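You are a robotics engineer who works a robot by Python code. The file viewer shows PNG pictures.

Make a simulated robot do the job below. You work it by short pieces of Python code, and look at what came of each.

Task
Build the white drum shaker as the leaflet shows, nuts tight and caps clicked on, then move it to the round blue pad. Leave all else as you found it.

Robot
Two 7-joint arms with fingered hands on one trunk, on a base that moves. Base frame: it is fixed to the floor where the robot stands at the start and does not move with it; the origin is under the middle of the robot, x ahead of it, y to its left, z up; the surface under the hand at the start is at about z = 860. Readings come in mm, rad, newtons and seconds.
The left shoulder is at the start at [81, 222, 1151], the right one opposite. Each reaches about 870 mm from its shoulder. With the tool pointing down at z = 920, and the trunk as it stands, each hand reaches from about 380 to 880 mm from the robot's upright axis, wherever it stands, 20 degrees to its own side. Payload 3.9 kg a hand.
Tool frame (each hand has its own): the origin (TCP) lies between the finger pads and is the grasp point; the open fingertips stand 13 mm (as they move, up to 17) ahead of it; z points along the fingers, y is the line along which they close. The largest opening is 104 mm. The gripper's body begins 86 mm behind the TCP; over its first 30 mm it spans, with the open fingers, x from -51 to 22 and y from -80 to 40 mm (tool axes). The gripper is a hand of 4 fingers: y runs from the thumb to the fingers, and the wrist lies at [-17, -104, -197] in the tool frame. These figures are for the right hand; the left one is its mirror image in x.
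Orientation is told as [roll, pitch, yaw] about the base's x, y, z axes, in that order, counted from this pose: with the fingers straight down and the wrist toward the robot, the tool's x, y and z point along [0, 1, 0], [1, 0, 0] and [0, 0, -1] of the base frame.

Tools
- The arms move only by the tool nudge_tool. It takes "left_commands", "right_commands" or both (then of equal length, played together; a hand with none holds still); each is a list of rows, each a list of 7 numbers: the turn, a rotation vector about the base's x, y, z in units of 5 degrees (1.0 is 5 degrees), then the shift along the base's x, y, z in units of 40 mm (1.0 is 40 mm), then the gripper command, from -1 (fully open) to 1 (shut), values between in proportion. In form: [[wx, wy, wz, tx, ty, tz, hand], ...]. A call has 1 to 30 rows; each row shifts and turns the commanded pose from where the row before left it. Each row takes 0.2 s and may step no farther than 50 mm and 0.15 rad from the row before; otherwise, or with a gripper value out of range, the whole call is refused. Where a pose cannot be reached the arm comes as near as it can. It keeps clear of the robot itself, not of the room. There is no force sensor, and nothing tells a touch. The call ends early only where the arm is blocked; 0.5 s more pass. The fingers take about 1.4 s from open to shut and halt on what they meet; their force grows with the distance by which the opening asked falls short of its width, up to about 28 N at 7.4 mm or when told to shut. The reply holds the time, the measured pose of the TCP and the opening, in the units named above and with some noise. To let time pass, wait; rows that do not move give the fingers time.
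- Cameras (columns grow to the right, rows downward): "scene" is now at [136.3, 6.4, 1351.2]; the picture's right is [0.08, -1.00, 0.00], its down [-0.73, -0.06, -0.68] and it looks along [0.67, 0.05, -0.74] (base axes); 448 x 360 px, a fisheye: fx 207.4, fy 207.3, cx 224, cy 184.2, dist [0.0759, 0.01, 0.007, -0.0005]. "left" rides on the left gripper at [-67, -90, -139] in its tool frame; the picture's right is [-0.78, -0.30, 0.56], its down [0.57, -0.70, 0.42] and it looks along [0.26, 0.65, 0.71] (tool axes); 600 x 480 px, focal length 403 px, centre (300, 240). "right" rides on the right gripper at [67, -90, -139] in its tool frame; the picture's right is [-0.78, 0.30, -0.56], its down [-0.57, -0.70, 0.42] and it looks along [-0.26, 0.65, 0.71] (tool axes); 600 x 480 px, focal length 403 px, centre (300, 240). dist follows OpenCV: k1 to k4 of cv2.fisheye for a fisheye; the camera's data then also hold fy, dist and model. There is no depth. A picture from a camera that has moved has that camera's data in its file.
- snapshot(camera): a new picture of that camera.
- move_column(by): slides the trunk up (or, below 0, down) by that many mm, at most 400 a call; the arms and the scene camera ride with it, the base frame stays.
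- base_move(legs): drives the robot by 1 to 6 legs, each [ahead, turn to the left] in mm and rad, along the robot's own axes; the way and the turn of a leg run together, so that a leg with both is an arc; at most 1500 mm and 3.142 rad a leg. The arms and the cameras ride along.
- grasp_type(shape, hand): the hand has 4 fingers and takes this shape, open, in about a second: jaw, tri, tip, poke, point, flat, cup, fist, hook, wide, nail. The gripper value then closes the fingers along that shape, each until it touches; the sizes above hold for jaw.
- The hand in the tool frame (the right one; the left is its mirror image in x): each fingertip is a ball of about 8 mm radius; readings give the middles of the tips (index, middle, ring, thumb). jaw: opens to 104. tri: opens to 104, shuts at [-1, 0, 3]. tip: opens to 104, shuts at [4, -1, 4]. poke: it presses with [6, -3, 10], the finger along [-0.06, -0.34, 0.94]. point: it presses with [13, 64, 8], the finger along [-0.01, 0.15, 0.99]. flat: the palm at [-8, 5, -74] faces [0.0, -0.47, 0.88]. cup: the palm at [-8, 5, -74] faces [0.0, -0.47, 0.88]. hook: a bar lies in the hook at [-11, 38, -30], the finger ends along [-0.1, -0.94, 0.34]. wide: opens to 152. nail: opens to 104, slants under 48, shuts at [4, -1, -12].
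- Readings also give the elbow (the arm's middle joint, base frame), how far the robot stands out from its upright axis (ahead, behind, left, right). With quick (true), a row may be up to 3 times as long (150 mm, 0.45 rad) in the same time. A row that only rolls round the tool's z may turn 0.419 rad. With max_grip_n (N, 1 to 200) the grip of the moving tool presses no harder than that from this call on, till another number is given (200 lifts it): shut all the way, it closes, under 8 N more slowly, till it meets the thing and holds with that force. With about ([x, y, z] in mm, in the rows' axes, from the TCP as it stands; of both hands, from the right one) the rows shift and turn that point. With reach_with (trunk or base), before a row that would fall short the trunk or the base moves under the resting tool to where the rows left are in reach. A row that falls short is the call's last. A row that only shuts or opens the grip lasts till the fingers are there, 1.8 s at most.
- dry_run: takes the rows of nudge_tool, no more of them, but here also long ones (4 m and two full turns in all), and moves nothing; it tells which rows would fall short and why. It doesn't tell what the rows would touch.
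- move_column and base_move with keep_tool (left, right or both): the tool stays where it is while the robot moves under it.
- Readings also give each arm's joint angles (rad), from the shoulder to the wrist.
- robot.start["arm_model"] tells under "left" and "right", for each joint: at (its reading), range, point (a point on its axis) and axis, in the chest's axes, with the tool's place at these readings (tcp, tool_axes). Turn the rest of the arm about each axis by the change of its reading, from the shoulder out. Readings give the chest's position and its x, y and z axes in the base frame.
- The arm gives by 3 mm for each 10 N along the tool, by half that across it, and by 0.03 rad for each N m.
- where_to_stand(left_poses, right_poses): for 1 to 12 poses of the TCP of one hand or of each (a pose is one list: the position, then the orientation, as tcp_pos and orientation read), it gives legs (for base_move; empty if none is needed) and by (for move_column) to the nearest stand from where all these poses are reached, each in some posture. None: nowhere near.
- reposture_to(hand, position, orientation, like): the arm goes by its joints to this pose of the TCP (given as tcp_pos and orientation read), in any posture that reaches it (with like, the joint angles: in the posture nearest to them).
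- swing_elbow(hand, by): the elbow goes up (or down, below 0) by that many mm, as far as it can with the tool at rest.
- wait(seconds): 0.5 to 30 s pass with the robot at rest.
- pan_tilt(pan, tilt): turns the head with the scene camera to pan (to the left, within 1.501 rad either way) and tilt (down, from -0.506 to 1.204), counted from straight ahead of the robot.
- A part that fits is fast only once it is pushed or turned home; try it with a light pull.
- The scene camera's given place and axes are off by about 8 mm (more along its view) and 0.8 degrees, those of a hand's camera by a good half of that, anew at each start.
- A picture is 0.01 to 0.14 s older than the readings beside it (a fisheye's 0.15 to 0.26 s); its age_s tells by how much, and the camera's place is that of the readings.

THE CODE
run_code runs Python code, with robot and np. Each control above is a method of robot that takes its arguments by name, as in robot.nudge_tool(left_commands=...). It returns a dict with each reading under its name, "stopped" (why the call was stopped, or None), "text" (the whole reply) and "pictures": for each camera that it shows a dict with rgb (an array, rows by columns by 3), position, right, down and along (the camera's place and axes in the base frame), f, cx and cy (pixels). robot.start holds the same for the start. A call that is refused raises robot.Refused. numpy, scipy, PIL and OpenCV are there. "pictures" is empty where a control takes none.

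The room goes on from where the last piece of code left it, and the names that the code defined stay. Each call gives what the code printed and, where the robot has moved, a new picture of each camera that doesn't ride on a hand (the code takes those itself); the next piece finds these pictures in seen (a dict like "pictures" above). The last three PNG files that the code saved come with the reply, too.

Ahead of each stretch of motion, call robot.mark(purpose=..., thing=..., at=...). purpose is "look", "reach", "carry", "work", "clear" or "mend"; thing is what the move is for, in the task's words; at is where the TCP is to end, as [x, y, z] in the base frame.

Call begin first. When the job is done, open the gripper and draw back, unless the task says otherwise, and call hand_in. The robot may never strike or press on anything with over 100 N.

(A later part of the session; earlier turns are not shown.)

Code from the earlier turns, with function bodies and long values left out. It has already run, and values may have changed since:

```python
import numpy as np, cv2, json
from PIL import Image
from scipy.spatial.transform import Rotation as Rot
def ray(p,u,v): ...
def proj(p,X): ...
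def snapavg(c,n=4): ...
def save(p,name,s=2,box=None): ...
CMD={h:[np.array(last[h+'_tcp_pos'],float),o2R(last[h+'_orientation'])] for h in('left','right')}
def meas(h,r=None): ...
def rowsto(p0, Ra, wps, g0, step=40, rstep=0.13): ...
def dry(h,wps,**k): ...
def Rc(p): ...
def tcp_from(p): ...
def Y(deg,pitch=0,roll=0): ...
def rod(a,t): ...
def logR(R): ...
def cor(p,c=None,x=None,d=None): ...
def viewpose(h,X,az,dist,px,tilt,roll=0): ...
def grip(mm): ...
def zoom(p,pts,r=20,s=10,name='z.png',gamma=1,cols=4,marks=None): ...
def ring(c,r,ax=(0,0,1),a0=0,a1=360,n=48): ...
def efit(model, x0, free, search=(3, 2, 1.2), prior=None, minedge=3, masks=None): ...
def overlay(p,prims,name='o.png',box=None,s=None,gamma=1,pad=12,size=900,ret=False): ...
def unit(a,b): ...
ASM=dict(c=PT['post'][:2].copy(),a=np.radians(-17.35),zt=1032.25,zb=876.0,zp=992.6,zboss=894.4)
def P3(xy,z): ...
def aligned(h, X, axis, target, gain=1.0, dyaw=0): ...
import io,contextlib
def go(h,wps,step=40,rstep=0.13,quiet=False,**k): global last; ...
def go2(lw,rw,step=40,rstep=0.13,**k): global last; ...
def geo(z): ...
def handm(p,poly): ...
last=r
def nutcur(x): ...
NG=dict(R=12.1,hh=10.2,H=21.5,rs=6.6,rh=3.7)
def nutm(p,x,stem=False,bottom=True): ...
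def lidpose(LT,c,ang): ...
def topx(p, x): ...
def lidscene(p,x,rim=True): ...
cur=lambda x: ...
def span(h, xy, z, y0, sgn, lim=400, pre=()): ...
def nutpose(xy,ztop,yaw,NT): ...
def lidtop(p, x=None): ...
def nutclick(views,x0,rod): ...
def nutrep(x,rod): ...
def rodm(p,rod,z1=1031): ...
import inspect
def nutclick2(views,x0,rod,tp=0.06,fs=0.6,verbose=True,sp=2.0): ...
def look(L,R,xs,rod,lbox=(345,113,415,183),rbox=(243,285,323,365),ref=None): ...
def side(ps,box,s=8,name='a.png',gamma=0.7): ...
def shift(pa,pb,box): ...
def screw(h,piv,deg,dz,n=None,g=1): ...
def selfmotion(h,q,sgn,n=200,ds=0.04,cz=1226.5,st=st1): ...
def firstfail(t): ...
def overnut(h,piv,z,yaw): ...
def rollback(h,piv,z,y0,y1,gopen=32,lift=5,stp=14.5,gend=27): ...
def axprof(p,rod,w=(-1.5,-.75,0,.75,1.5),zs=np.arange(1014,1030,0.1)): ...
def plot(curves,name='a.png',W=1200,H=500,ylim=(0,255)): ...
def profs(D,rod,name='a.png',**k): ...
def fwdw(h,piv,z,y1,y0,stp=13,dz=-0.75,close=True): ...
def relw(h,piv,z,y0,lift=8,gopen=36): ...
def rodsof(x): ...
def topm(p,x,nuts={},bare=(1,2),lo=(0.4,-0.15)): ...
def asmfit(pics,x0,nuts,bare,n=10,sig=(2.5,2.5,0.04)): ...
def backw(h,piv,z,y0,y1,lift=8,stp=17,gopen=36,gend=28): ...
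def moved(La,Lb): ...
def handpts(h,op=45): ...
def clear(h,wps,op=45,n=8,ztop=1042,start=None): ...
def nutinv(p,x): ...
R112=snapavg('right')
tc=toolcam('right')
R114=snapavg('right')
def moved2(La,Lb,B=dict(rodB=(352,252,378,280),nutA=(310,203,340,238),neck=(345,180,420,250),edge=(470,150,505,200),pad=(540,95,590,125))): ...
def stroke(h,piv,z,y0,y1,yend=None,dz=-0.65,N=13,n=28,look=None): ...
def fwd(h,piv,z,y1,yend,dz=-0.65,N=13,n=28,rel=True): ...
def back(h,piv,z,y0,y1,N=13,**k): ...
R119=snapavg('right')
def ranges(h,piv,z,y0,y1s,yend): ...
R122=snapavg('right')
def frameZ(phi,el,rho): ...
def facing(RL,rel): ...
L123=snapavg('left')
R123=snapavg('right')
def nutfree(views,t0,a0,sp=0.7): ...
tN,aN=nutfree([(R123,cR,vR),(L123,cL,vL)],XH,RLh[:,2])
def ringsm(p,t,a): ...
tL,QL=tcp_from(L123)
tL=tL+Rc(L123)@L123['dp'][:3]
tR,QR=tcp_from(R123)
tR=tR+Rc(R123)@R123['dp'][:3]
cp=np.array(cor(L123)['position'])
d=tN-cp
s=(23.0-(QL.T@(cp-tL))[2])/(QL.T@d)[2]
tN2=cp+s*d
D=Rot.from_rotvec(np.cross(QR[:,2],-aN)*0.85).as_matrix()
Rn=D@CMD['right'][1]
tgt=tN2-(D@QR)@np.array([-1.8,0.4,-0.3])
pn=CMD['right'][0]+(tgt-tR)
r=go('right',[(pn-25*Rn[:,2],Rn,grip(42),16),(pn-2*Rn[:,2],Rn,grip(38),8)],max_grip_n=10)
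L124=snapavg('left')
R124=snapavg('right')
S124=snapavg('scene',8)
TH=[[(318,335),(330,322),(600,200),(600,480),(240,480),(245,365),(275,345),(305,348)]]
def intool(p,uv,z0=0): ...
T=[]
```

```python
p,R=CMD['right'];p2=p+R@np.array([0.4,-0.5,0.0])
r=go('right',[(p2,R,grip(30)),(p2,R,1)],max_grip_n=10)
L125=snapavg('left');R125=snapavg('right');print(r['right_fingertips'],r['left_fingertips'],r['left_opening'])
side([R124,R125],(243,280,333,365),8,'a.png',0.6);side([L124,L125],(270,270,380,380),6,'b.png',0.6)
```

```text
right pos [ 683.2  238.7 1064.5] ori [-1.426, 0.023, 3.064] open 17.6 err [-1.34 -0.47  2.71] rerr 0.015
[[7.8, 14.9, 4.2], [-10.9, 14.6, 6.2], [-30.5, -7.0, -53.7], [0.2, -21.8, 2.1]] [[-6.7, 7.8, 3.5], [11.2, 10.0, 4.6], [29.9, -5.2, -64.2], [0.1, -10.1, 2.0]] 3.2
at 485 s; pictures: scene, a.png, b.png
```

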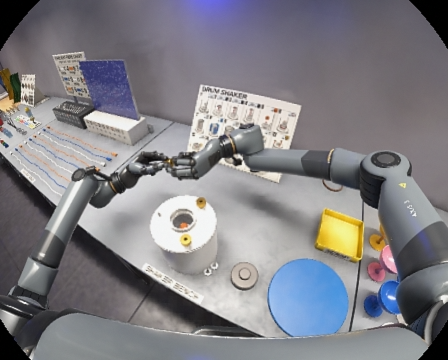

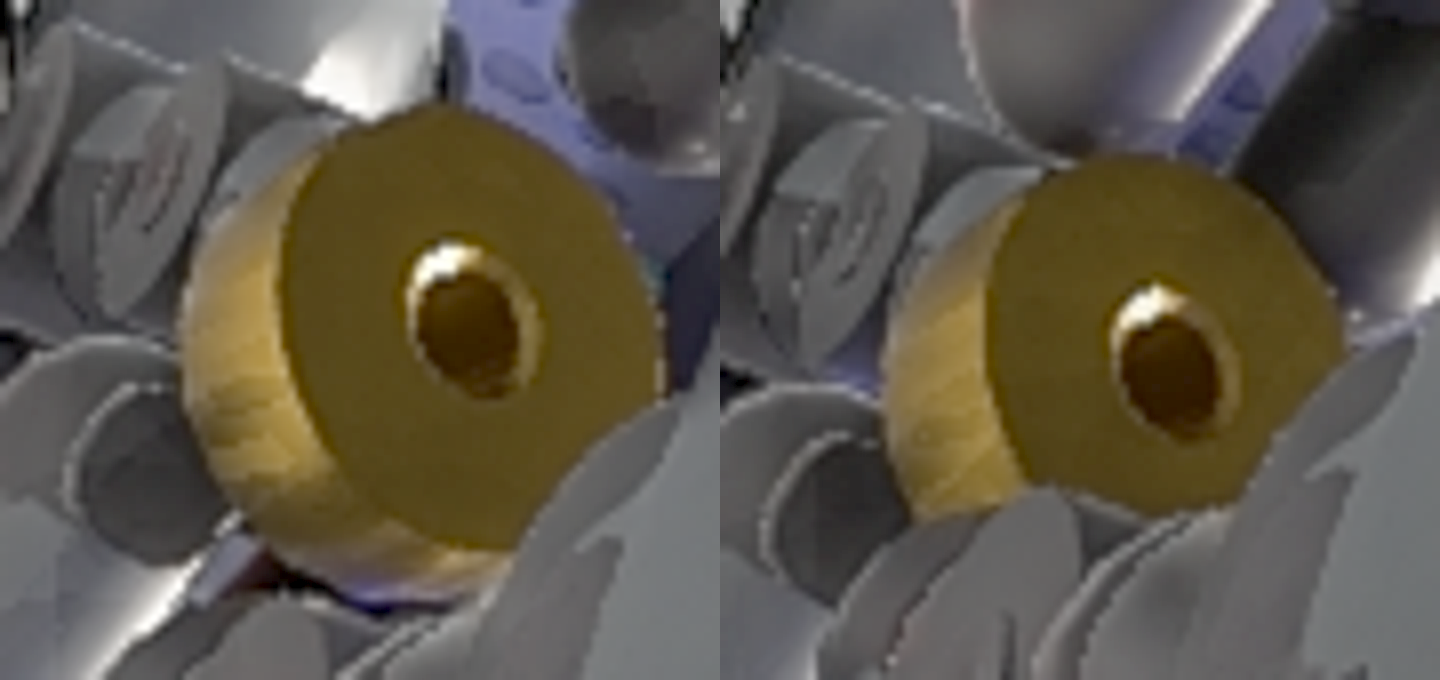

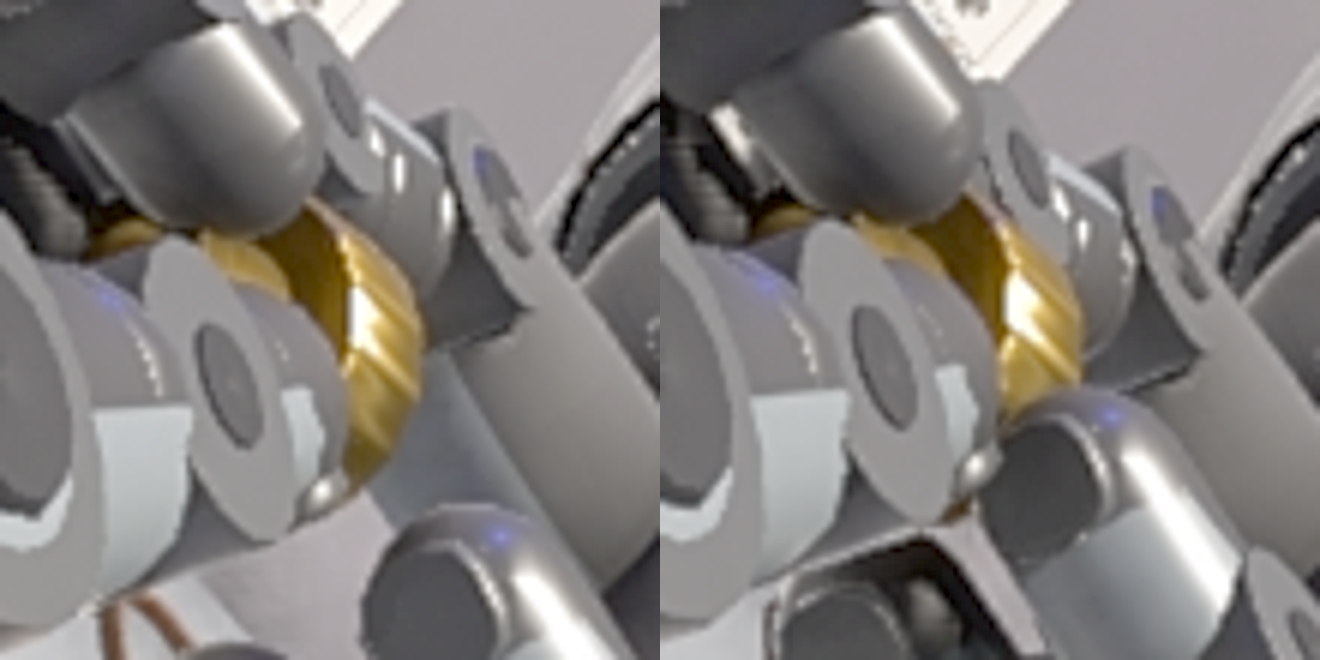

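```python
def tips(h,r=None,pose=None):
    r=r or last;t,Q=pose or meas(h,r);return t+np.array(r[h+'_fingertips'])@Q.T
for pl,pr_ in ((None,None),(tcp_from(L125),tcp_from(R125))):
    TL=tips('left',pose=pl)[[0,1,3]];TR=tips('right',pose=pr_)[[0,1,3]];print(np.linalg.norm(TR[:,None]-TL[None],axis=2).round(1))
    t,Q=pr_ or meas('right');print(((TL-t)@Q).round(1))
TH2=[[(320,335),(330,322),(600,200),(600,480),(240,480),(245,352),(270,345),(285,340),(305,344)],[(270,270),(340,270),(340,320),(322,318),(305,300),(285,301)]]
handm(R125,TH2);x,M=intool(R125,(299.5,325.5));print(x)
for k,tp in zip('IMT',np.array(last['right_fingertips'])[[0,1,3]]):print(k,np.linalg.norm(tp[:2]-x[:2]))
overlay(R125,M,'a.png',box=(235,270,345,380),s=8,gamma=0.6)
side([R114,R125],(243,280,333,365),8,'b.png',0.6);zoom(snapavg('scene',8),[(172,163)],r=22,s=20,name='c.png',gamma=0.8)
```

```text
[[36.5 31.  24.5]
 [28.6 33.6 18.7]
 [29.  24.  39.1]]
[[-12.8  -7.8  23.9]
 [  5.  -10.   22.5]
 [ -6.1  10.2  23.7]]
[[37.  32.1 24.3]
 [29.7 34.8 19.1]
 [27.9 23.4 37.8]]
[[-12.3  -9.3  23.7]
 [  5.6 -11.4  22.4]
 [ -5.6   8.7  23.6]]
[-0.72 -3.33 -0.68 -0.05 -0.03]
I 20.122706080445543
M 20.618372874696004
T 18.492898637044437
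a.png (235, 270, 345, 380) 8
c.png [(150, 141)] tile 880
at 485 s; pictures: a.png, b.png, c.png
```

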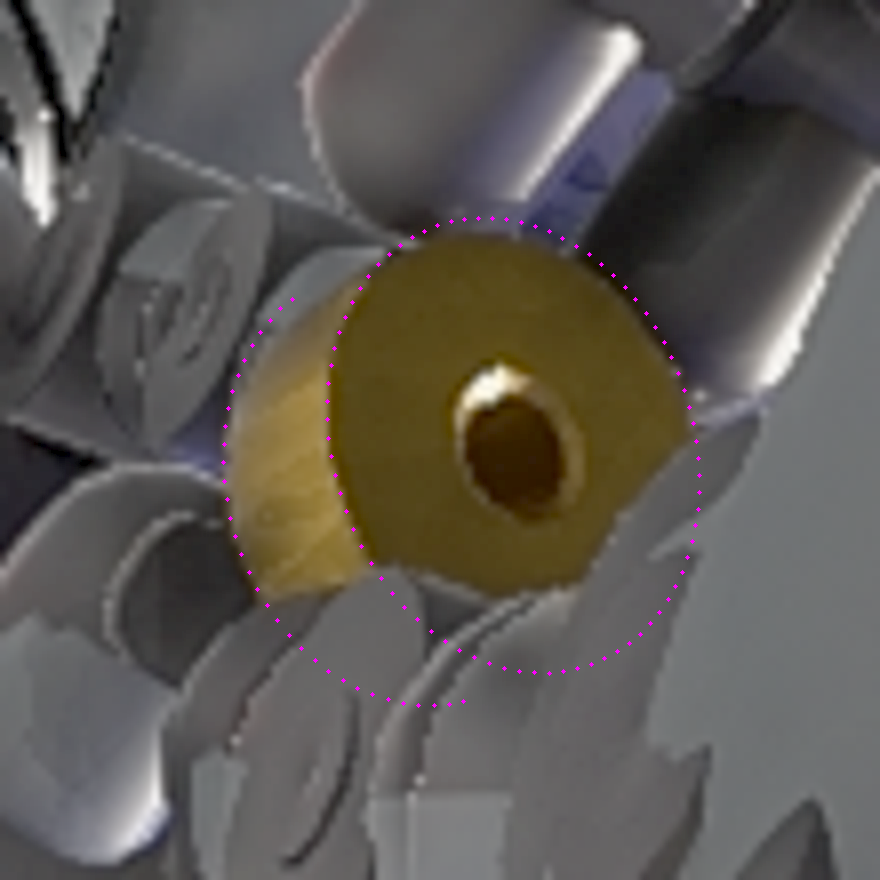

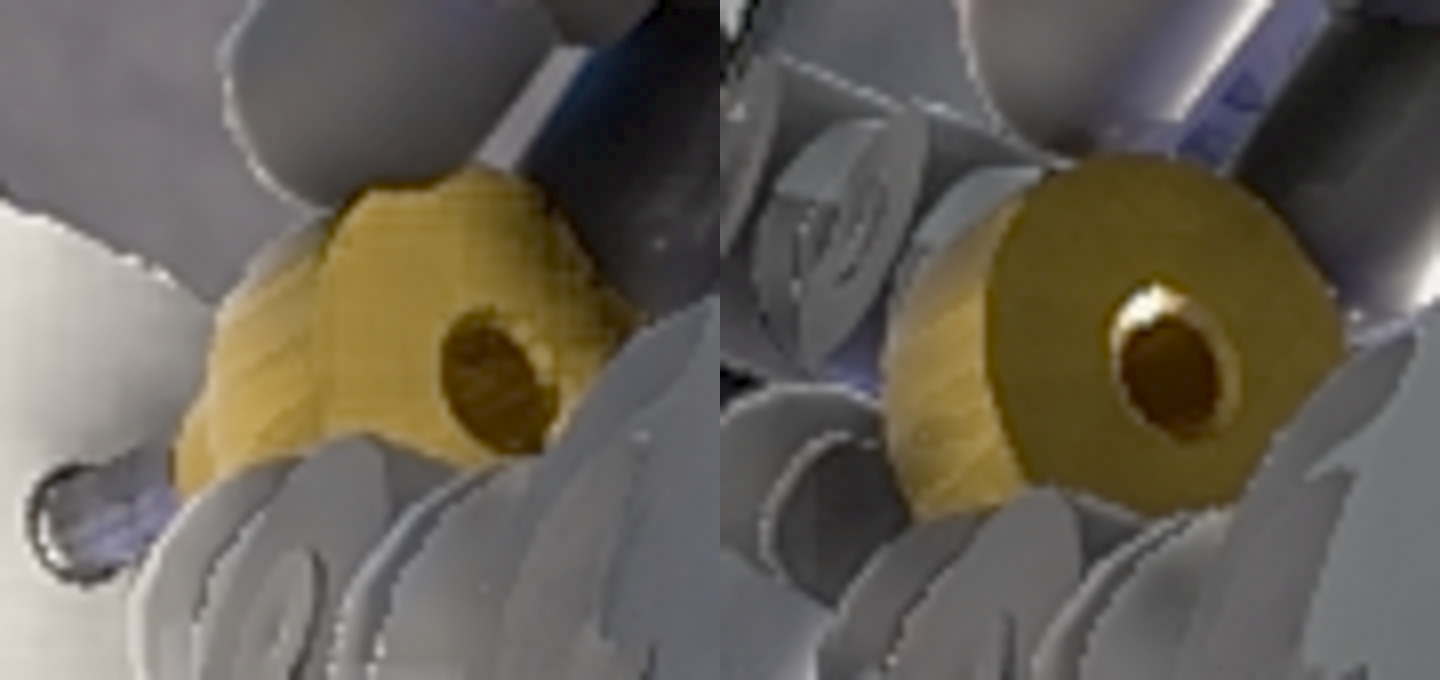

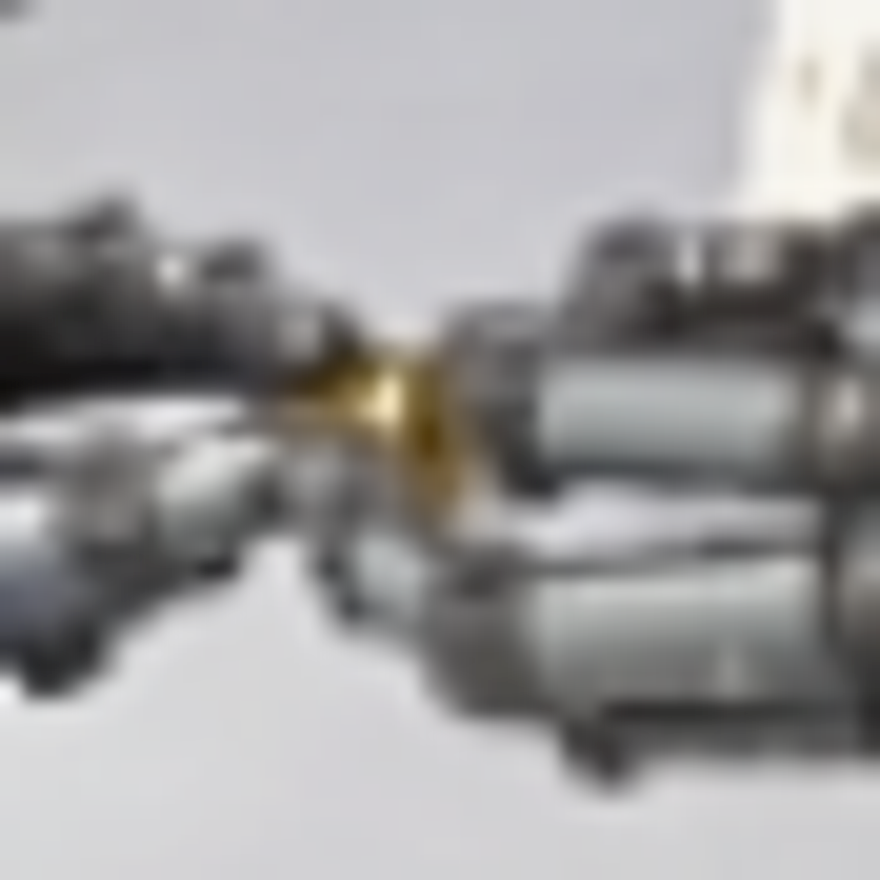

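```python
p,R=CMD['right']
r=go('right',[(p,R,1)]*4,max_grip_n=11)
L126=snapavg('left');R126=snapavg('right');print(r['right_fingertips'],r['left_fingertips'],r['left_opening'])
side([R125,R126],(243,280,333,365),8,'a.png',0.6);side([L125,L126],(270,270,380,380),6,'b.png',0.6)
```

```text
right pos [ 683.6  238.6 1064.4] ori [-1.426, 0.025, 3.064] open 15.9 err [-0.94 -0.57  2.61] rerr 0.016
[[7.4, 12.9, 4.0], [-10.9, 14.6, 6.2], [-29.9, -6.6, -61.9], [0.4, -19.0, 2.3]] [[-7.5, 9.1, 4.9], [11.2, 10.0, 4.6], [29.9, -5.2, -64.2], [-1.3, -10.2, 1.8]] 2.9
at 486 s; pictures: scene, a.png, b.png
```

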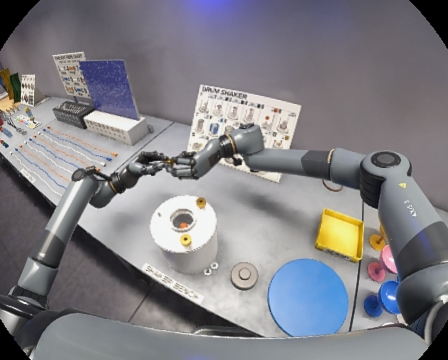

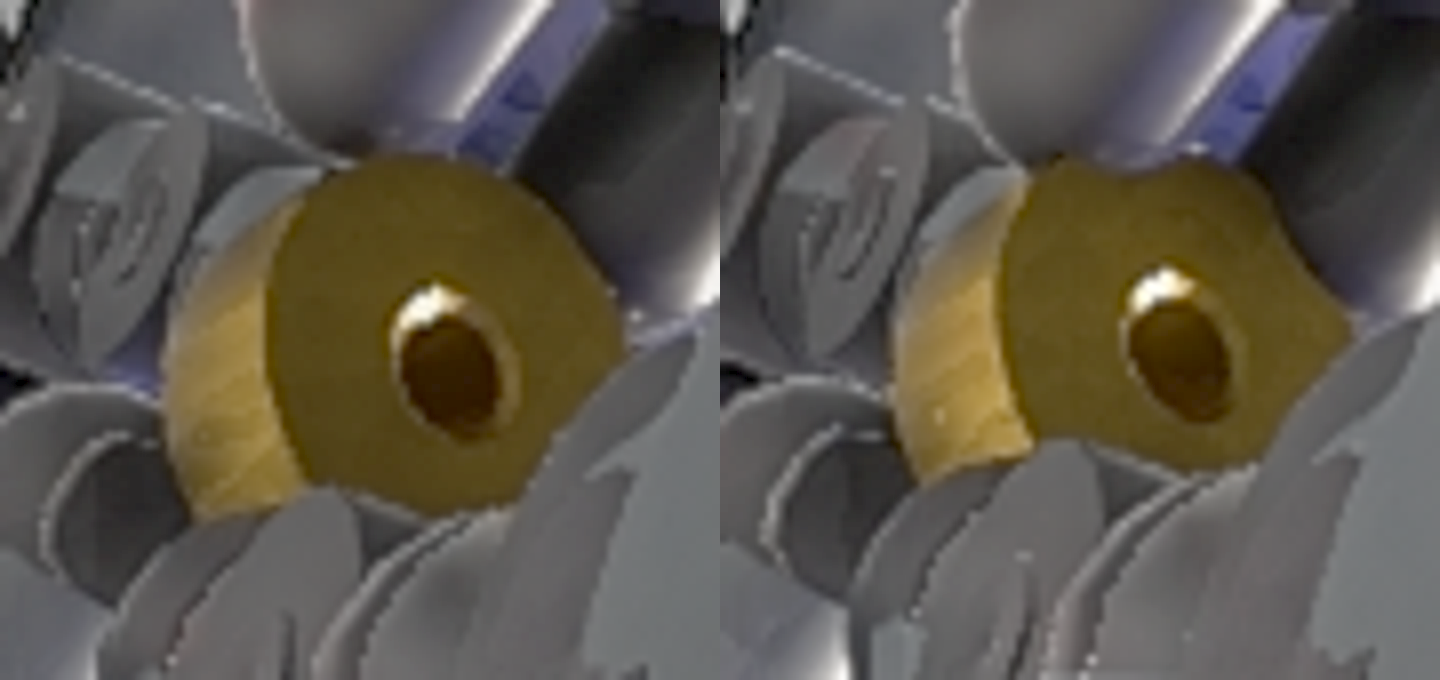

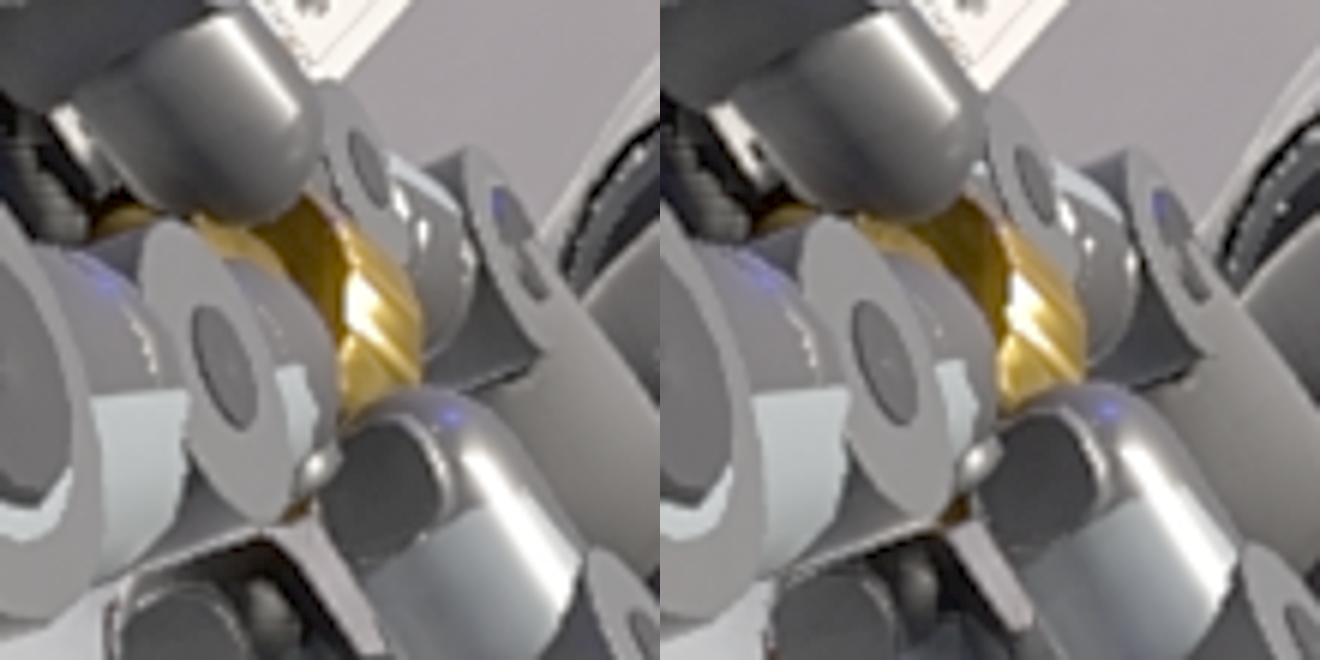

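```python
p,R=CMD['left']
r=go('left',[(p,R,grip(18)),(p-8*R[:,2],R,grip(20),4),(p-30*R[:,2],R,grip(30),11)],max_grip_n=11)
L127=snapavg('left');R127=snapavg('right');print(r['right_fingertips'],r['right_opening'])
side([R126,R127],(243,280,333,365),8,'a.png',0.6);cL=zoom(L127,[(340,345)],r=50,s=9,name='b.png',gamma=0.6)
```

```text
left pos [ 684.5  293.7 1061. ] ori [-1.743, -0.006, 0.0] open 31.5 err [-1.    1.69  0.34] rerr 0.006
[[7.4, 12.9, 4.0], [-10.6, 14.0, 3.5], [-29.4, -4.0, -64.8], [0.3, -20.1, 3.4]] 16.1
b.png [(290, 295)] tile 900
at 489 s; pictures: scene, a.png, b.png
```

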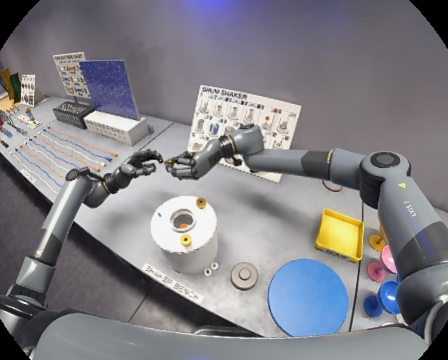

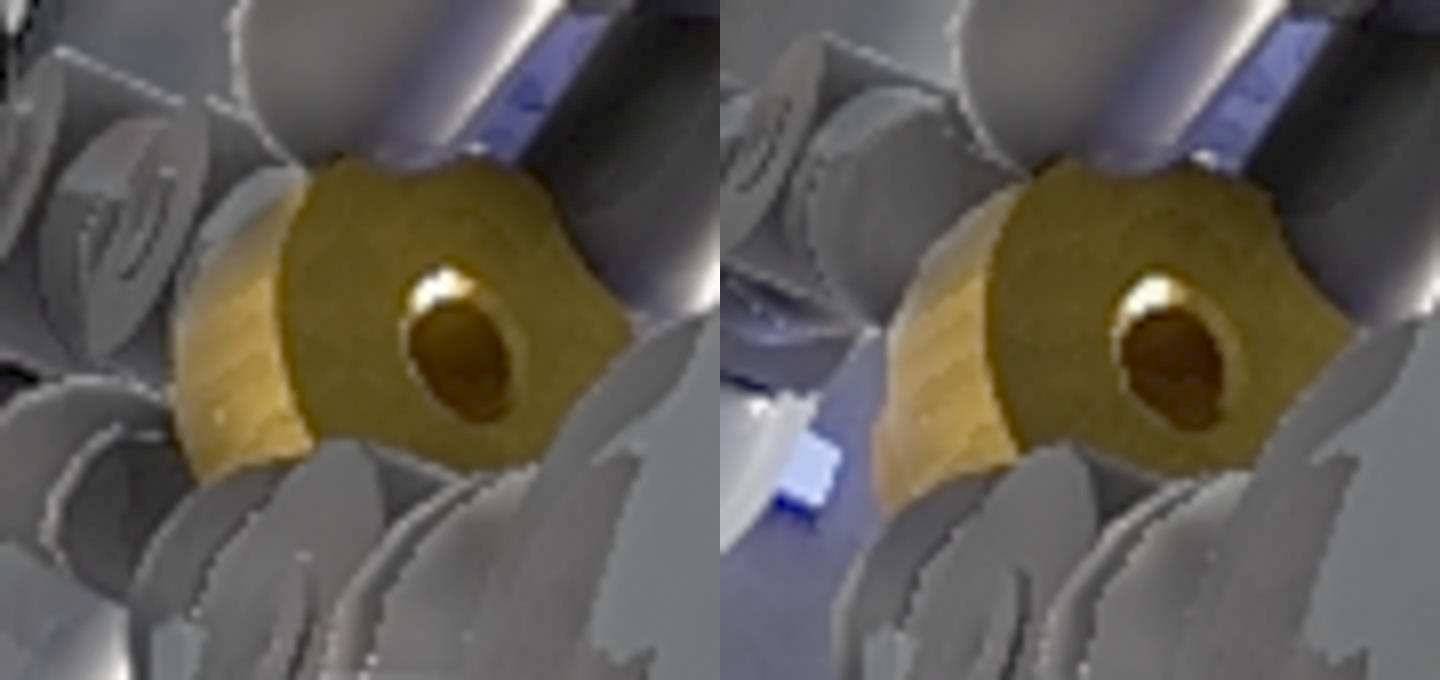

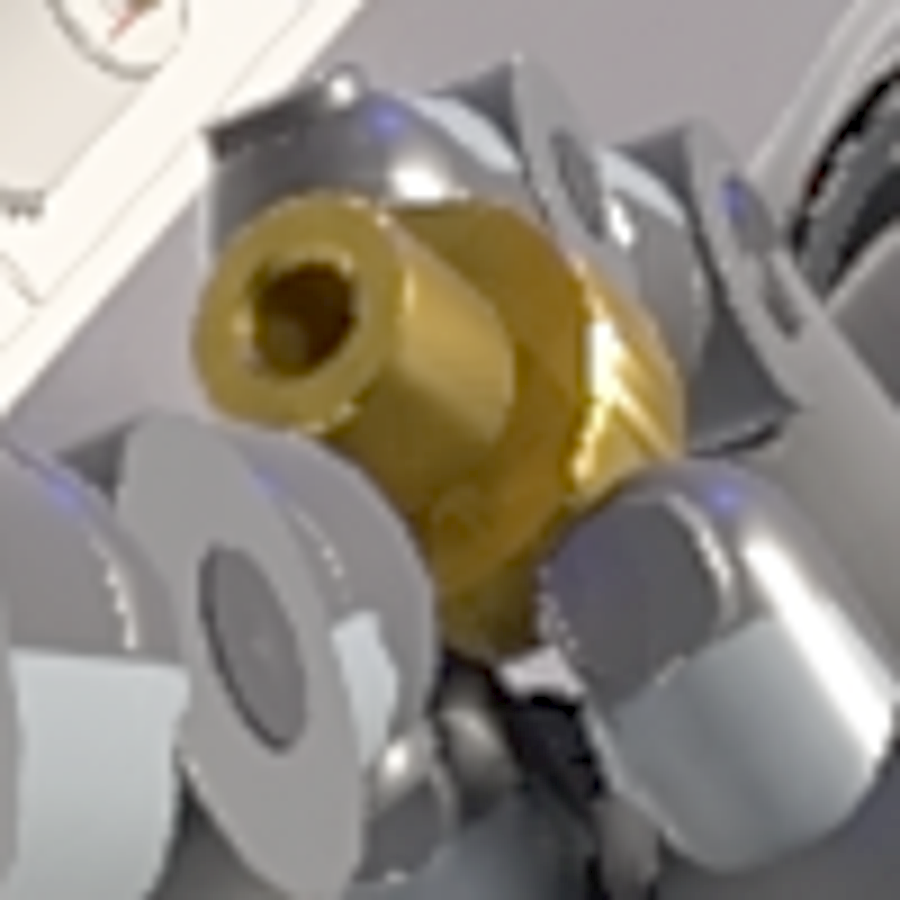

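```python
ASM['c']=np.array([538.3,174.4]);ASM['a']=np.radians(-34.4);A_,B_,C_=rodsof(np.r_[ASM['c'],ASM['a']]);print(A_,B_,C_)
p,R=CMD['right']
for y1 in (150,170,185,200):
    w=[(P3([640,225],1100),rod([1,0,0],np.radians(40))@Y((180+y1)/2)),(P3(B_,1080),Y(y1)),(P3(B_,1045),Y(y1))];nb=len(rowsto(p,R,w,1,150,0.4)[0]);n=30-nb
    ys=[y1-(y1+70)*(i+1)/n for i in range(n)]
    f=firstfail(dry('right',w+[(P3(B_,1045),Y(y)) for y in ys]));print(y1,nb,f and (f[0],round(ys[f[0]-nb-2]),f[1]),clear('right',w,op=17))
for az in (95,110,125):
    pl,Rl,yw,el=viewpose('left',P3(B_,1035),az,290,(440,150),32);print(az,pl.round(),round(yw),firstfail(dry('left',[(pl,Rl)])),clear('left',[(pl,Rl)],op=30))
```

```text
[589.46 139.37] [543.06 236.22] [482.39 147.61]
150 5 (30, -61, "(row 30: the arm would meet the robot's body; short by 0.0 mm and 0.10") [26, 26, -9]
170 5 (22, 16, "(row 22: the arm would meet the robot's body; short by 0.0 mm and 0.08") [26, 26, -9]
185 5 (30, -60, "(row 30: the arm would meet the robot's body; short by 0.0 mm and 0.08") [26, 26, -9]
200 5 (30, -59, "(row 30: the arm would meet the robot's body; short by 0.0 mm and 0.08") [26, 26, -9]
95 [ 613.  383. 1055.] -77 None [85]
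110 [ 573.  397. 1055.] -62 None [83]
125 [ 530.  399. 1055.] -47 None [79]
at 489 s; pictures: scene
```

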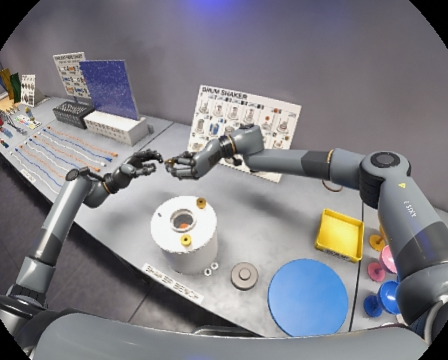

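```python
d=ray(tc,299.5,324.2);nt=tc['position']+d*(-0.5-tc['position'][2])/d[2];print(nt)
pLo,RLo,yw,el=viewpose('left',P3(B_,1035),108,275,(440,150),32)
pB=P3(B_,1062.0)-Y(200)@(nt*[1,1,0])
pl,Rl=CMD['left']
lw=[(pl+[-25,50,5],frameZ(-85,-10,0),grip(40),22),(pLo,RLo,grip(50),14)]
rw=[(p+[-8,-6,10],R,1,6),(P3([635,222],1102),rod([1,0,0],np.radians(40))@Y(190),1),(pB+[0,0,18],Y(200)),(pB,Y(200),1,7)]
print(go2(lw,rw,rstep=0.13,dry=True).split('\n')[0],clear('right',rw,op=17),pLo,yw)
robot.mark(purpose='carry',thing='brass thumb nut',at=[float(v) for v in pB])
r=go2(lw,rw,rstep=0.13,max_grip_n=11)
L128=snapavg('left');R128=snapavg('right')
for p_ in (L128,R128):print(proj(cor(p_),[P3(B_,1060),P3(B_,1035),P3(B_,1020)]))
cL=zoom(L128,[(434,143)],r=40,s=11,name='a.png',gamma=0.7)
cR=zoom(R128,[(283,330)],r=40,s=11,name='b.png',gamma=0.6);save(L128,'c.png',1.5);print(r['right_joint angles'])
```

```text
[-0.45 -3.05 -0.5 ]
every row is in reach [22, 29, 26, 8] [ 582.8   381.89 1050.99] -64.30117504321942
left pos [ 581.6  384.9 1052.8] ori [0.003, -0.557, -1.123] open 48.7 err [-1.2   3.01  1.81] rerr 0.003
right pos [ 540.3  236.7 1063.3] ori [-0.004, 0.001, -2.782] open 15.2 err [-0.04  1.95  1.3 ] rerr 0.011
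[[418.3  117.95]
 [439.97 149.63]
 [452.45 167.87]]
[[288.31 326.54]
 [259.75 340.92]
 [245.07 348.32]]
a.png [(394, 103)] tile 880
b.png [(243, 290)] tile 880
[2.002, -0.007, -1.934, 0.815, -0.349, 1.756, 0.712]
at 493 s; pictures: scene, a.png, b.png, c.png
```

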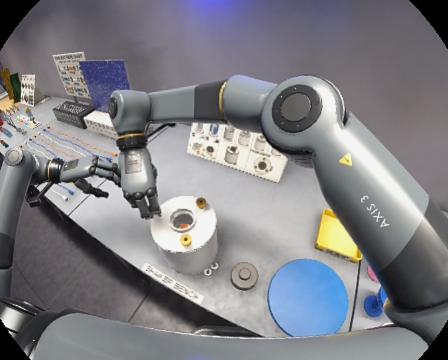

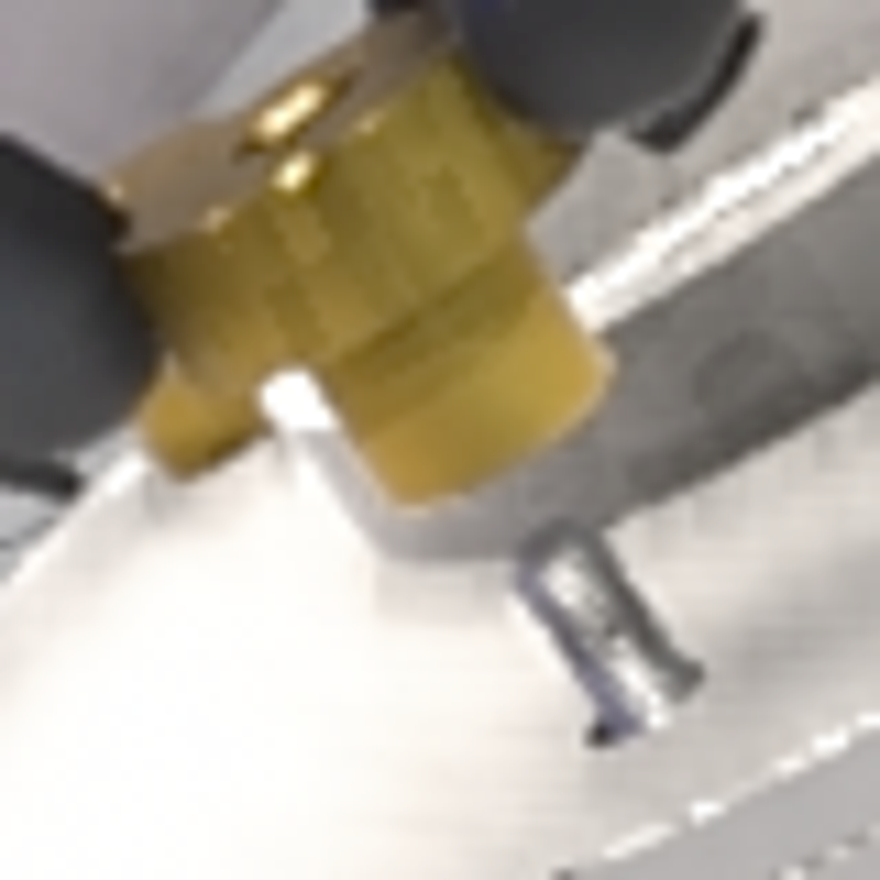

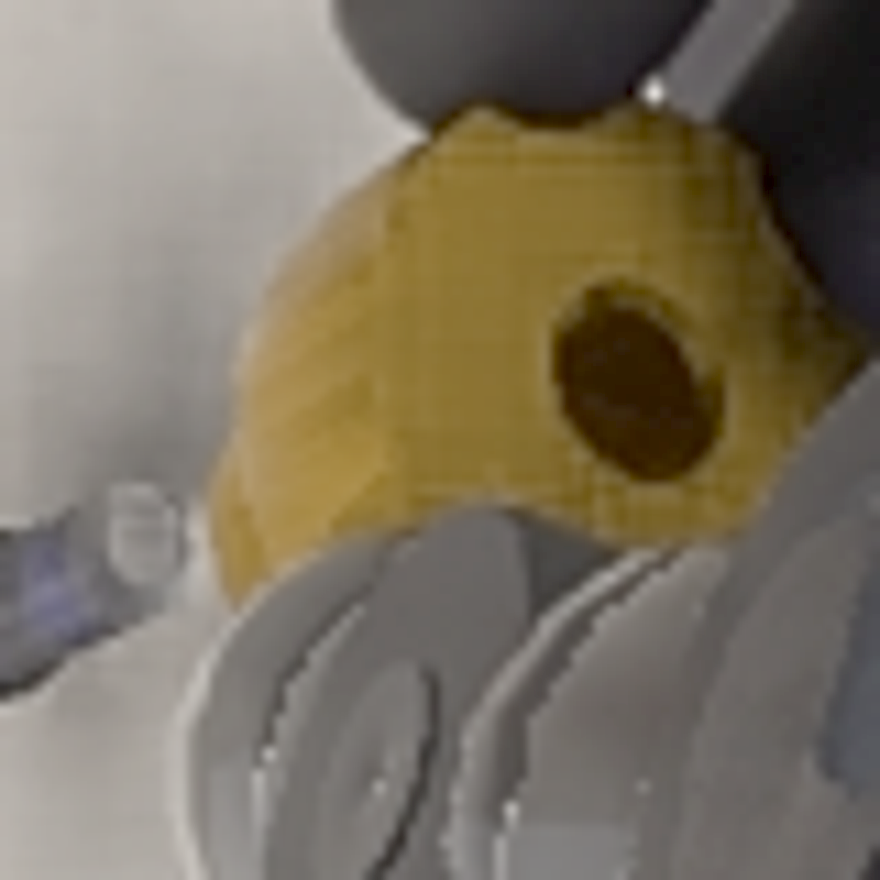

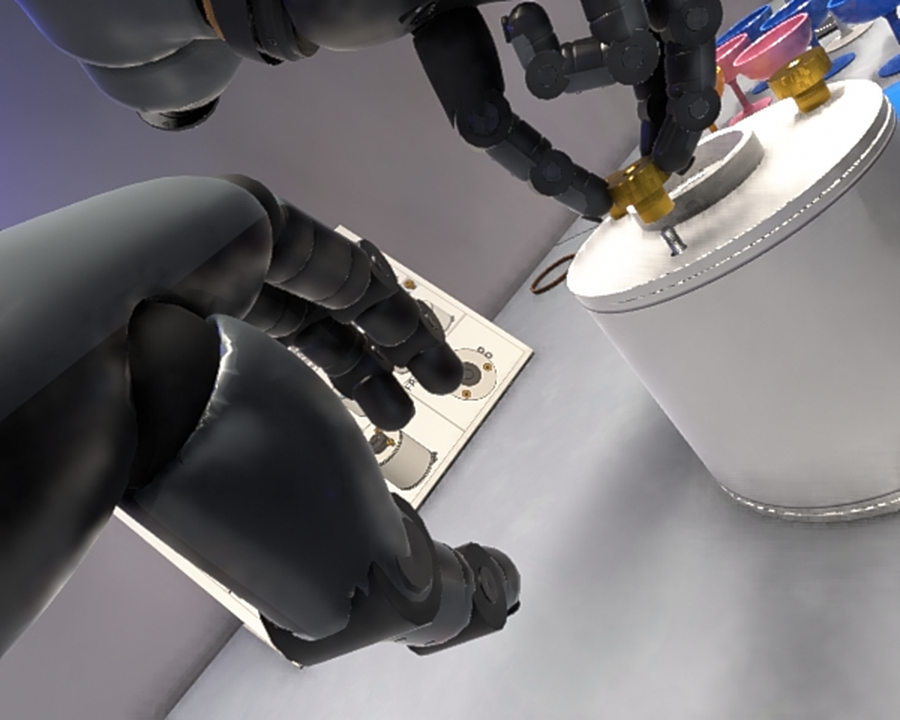

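```python
src=inspect.getsource(nutclick2).replace("elif k=='lc':","elif k=='rt':r+=list(1.5*(proj(q,P3(rod,1033.2)[None])[0]-conv(*L)));lab.extend([(i,k)]*2)\n                elif k=='lc':")
exec(src)
vL=dict(hc=(297,112),ot=[(140,248),(230,215),(330,155),(420,78),(370,25)],hs=[(578,155)],ob=[(240,395),(330,358),(420,305),(510,235),(570,170)],ss=[(330,410),(380,485),(545,270),(600,345)],sb=[(415,508),(490,480),(560,432),(607,380)],rs=[(535,610),(585,695),(620,570),(680,655)],lc=(650,712))
vR=dict(hc=(638,380),ot=[(385,300),(390,420),(400,190),(445,128)],ob=[(238,400),(262,300),(330,215),(250,510)],sb=[(210,500),(222,465),(222,590)],rt=(143,535),rs=[(50,520),(60,665)])
x128=nutclick2([(L128,cL,vL),(R128,cR,vR)],np.r_[B_,1063,0,0],B_)
overlay(L128,nutm(L128,x128,stem=8)+rodm(L128,B_),'a.png',gamma=0.7,box=(394,103,474,183),s=10)
overlay(R128,nutm(R128,x128,stem=8)+rodm(R128,B_),'b.png',gamma=0.6,box=(228,290,328,375),s=9)
p,R=tcp_from(R128);print(p,R.T@(x128[:3]-p),R.T@unit(x128[3],x128[4]))
```

```text
(0, 'hc') [0.3 0.2]
(0, 'ot') [ 0.2  0.6  0.6 -0.2 -0.3]
(0, 'hs') [1.7]
(0, 'ob') [-0.3 -0.5 -0.6 -1.  -1.4]
(0, 'ss') [-0.1  0.2 -0.   0.8]
(0, 'sb') [0.3 0.4 0.3 0.4]
(0, 'rs') [ 0.9  0.3 -0.3 -0.1]
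(0, 'lc') [ 0.4 -0.2]
(1, 'hc') [0.2 0. ]
(1, 'ot') [-1.  -0.3  0.3  0.5]
(1, 'ob') [-0.2 -0.4 -0.5 -0. ]
(1, 'sb') [0.4 0.1 0.5]
(1, 'rt') [0.3 0.7]
(1, 'rs') [0.4 0.6]
rms 0.53 cam shifts [-0.67  0.24  0.81  1.31]
top [ 539.32  240.62 1062.62] foot-rod [-2.84  4.92] foot z 1041.15 tilt [-2.38 -1.36]
a.png (394, 103, 474, 183) 10
b.png (228, 290, 328, 375) 9
[ 538.22  236.61 1063.8 ] [-3.36 -2.45  1.2 ] [ 0.    0.05 -1.  ]
at 493 s; pictures: a.png, b.png
```

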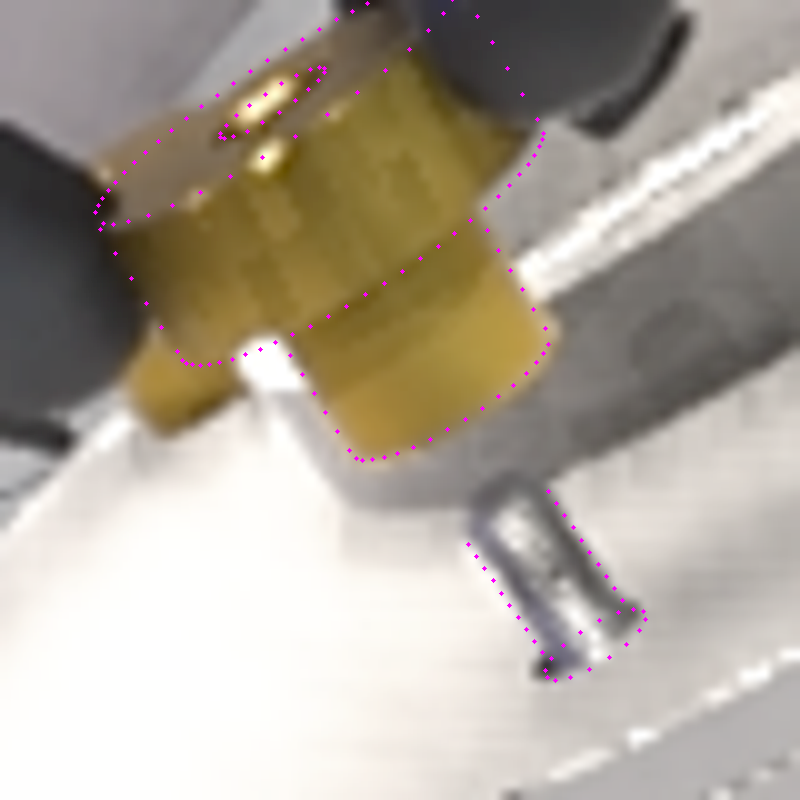

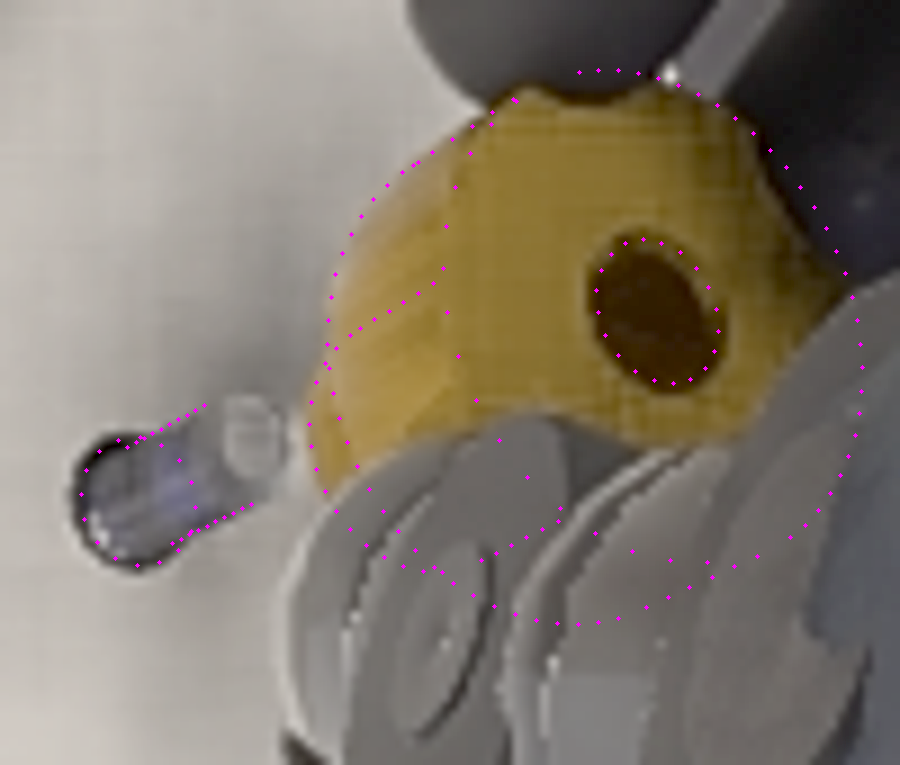

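```python
a=unit(x128[3],x128[4]);foot=x128[:3]-NG['H']*a
p_,R_=aligned('right',foot,a,P3(B_,1035.2),gain=0.8)
r=go('right',[(p_,R_,1,4)],max_grip_n=11)
L129=snapavg('left');R129=snapavg('right')
cL=zoom(L129,[(434,143)],r=40,s=11,name='a.png',gamma=0.7)
cR=zoom(R129,[(283,330)],r=40,s=11,name='b.png',gamma=0.6)
```

```text
right pos [ 543.1  231.3 1058.5] ori [0.001, -0.032, -2.783] open 15.0 err [-0.78  1.07  2.34] rerr 0.012
a.png [(394, 103)] tile 880
b.png [(243, 290)] tile 880
at 494 s; pictures: scene, a.png, b.png
```

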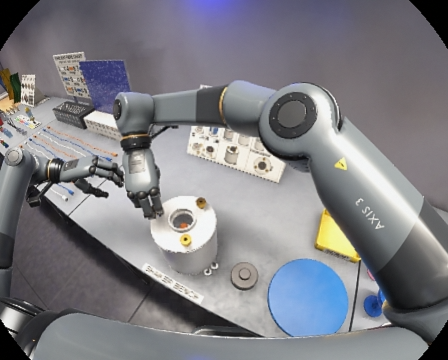

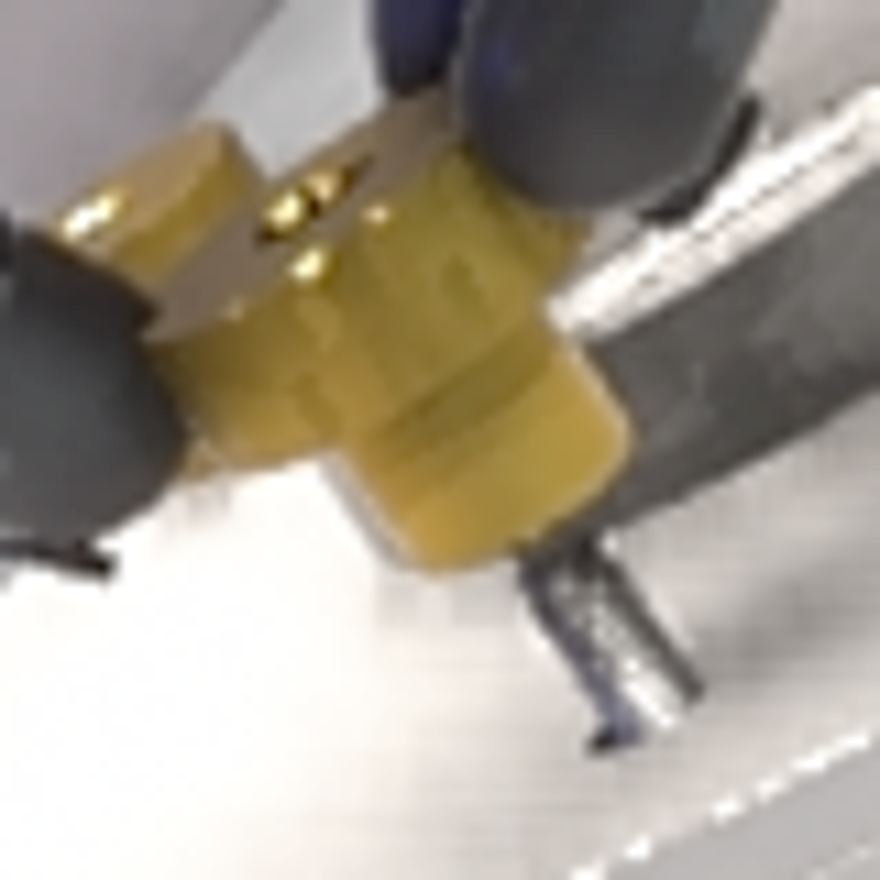

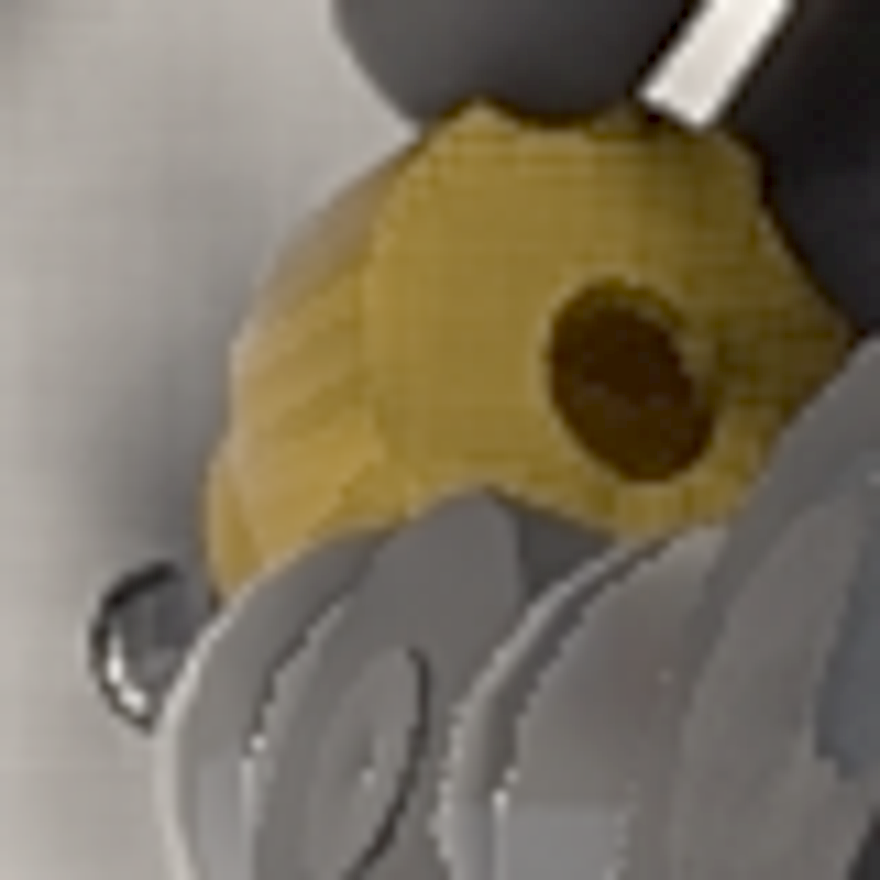

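```python
vL=dict(hc=(313,202),ot=[(160,342),(245,310),(345,245),(440,162),(390,113),(270,190),(190,275)],ob=[(240,472),(330,448),(440,385),(530,315),(585,250)],ss=[(355,480),(400,550),(570,345),(620,410)],sb=[(440,574),(510,548),(580,500),(628,445)],rs=[(535,615),(588,700),(625,572),(690,668)],lc=(652,720))
vR=dict(hc=(633,380),ot=[(372,300),(378,420),(392,190),(440,128)],ob=[(230,400),(254,300),(325,213),(245,510)],sb=[(204,505),(216,465),(216,590)],lh=[(88,640),(105,590),(160,563),(105,700),(145,728)])
x129=nutclick2([(L129,cL,vL),(R129,cR,vR)],np.r_[B_,1056.7,0,0],B_)
overlay(L129,nutm(L129,x129,stem=8)+rodm(L129,B_),'a.png',gamma=0.7,box=(394,103,474,183),s=10)
overlay(R129,nutm(R129,x129,stem=8)+rodm(R129,B_),'b.png',gamma=0.6,box=(228,290,328,375),s=9)
p,R=tcp_from(R129);print(p,R.T@(x129[:3]-p),R.T@unit(x129[3],x129[4]),last['right_fingertips'])
```

```text
(0, 'hc') [ 0.6 -0.2]
(0, 'ot') [ 0.3  0.6  0.4 -0.1 -1.  -0.7 -1.7]
(0, 'ob') [-0.7 -0.8 -0.7 -0.7 -1.1]
(0, 'ss') [-0.3 -0.5  0.2  0.7]
(0, 'sb') [-0.1  0.   0.1  0.2]
(0, 'rs') [0.7 0.3 0.  0. ]
(0, 'lc') [0.9 0.1]
(1, 'hc') [-0.3  0.1]
(1, 'ot') [-0.7 -0.3  0.3  0.4]
(1, 'ob') [-0.1 -0.2 -0.4 -0.2]
(1, 'sb') [0.7 0.3 0.8]
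(1, 'lh') [ 0.  -0.1  0.5  0.5  0.6]
rms 0.54 cam shifts [-0.96 -0.39  3.05  0.71]
top [ 542.69  235.91 1057.56] foot-rod [-0.42 -0.1 ] foot z 1036.06 tilt [ 0.15 -0.54]
a.png (394, 103, 474, 183) 10
b.png (228, 290, 328, 375) 9
[ 543.25  231.06 1057.98] [-4.73 -1.2   0.38] [ 0.01  0.03 -1.  ] [[7.4, 12.9, 4.0], [-10.6, 14.0, 3.5], [-29.4, -4.0, -64.8], [0.7, -18.7, 3.1]]
at 494 s; pictures: a.png, b.png
```

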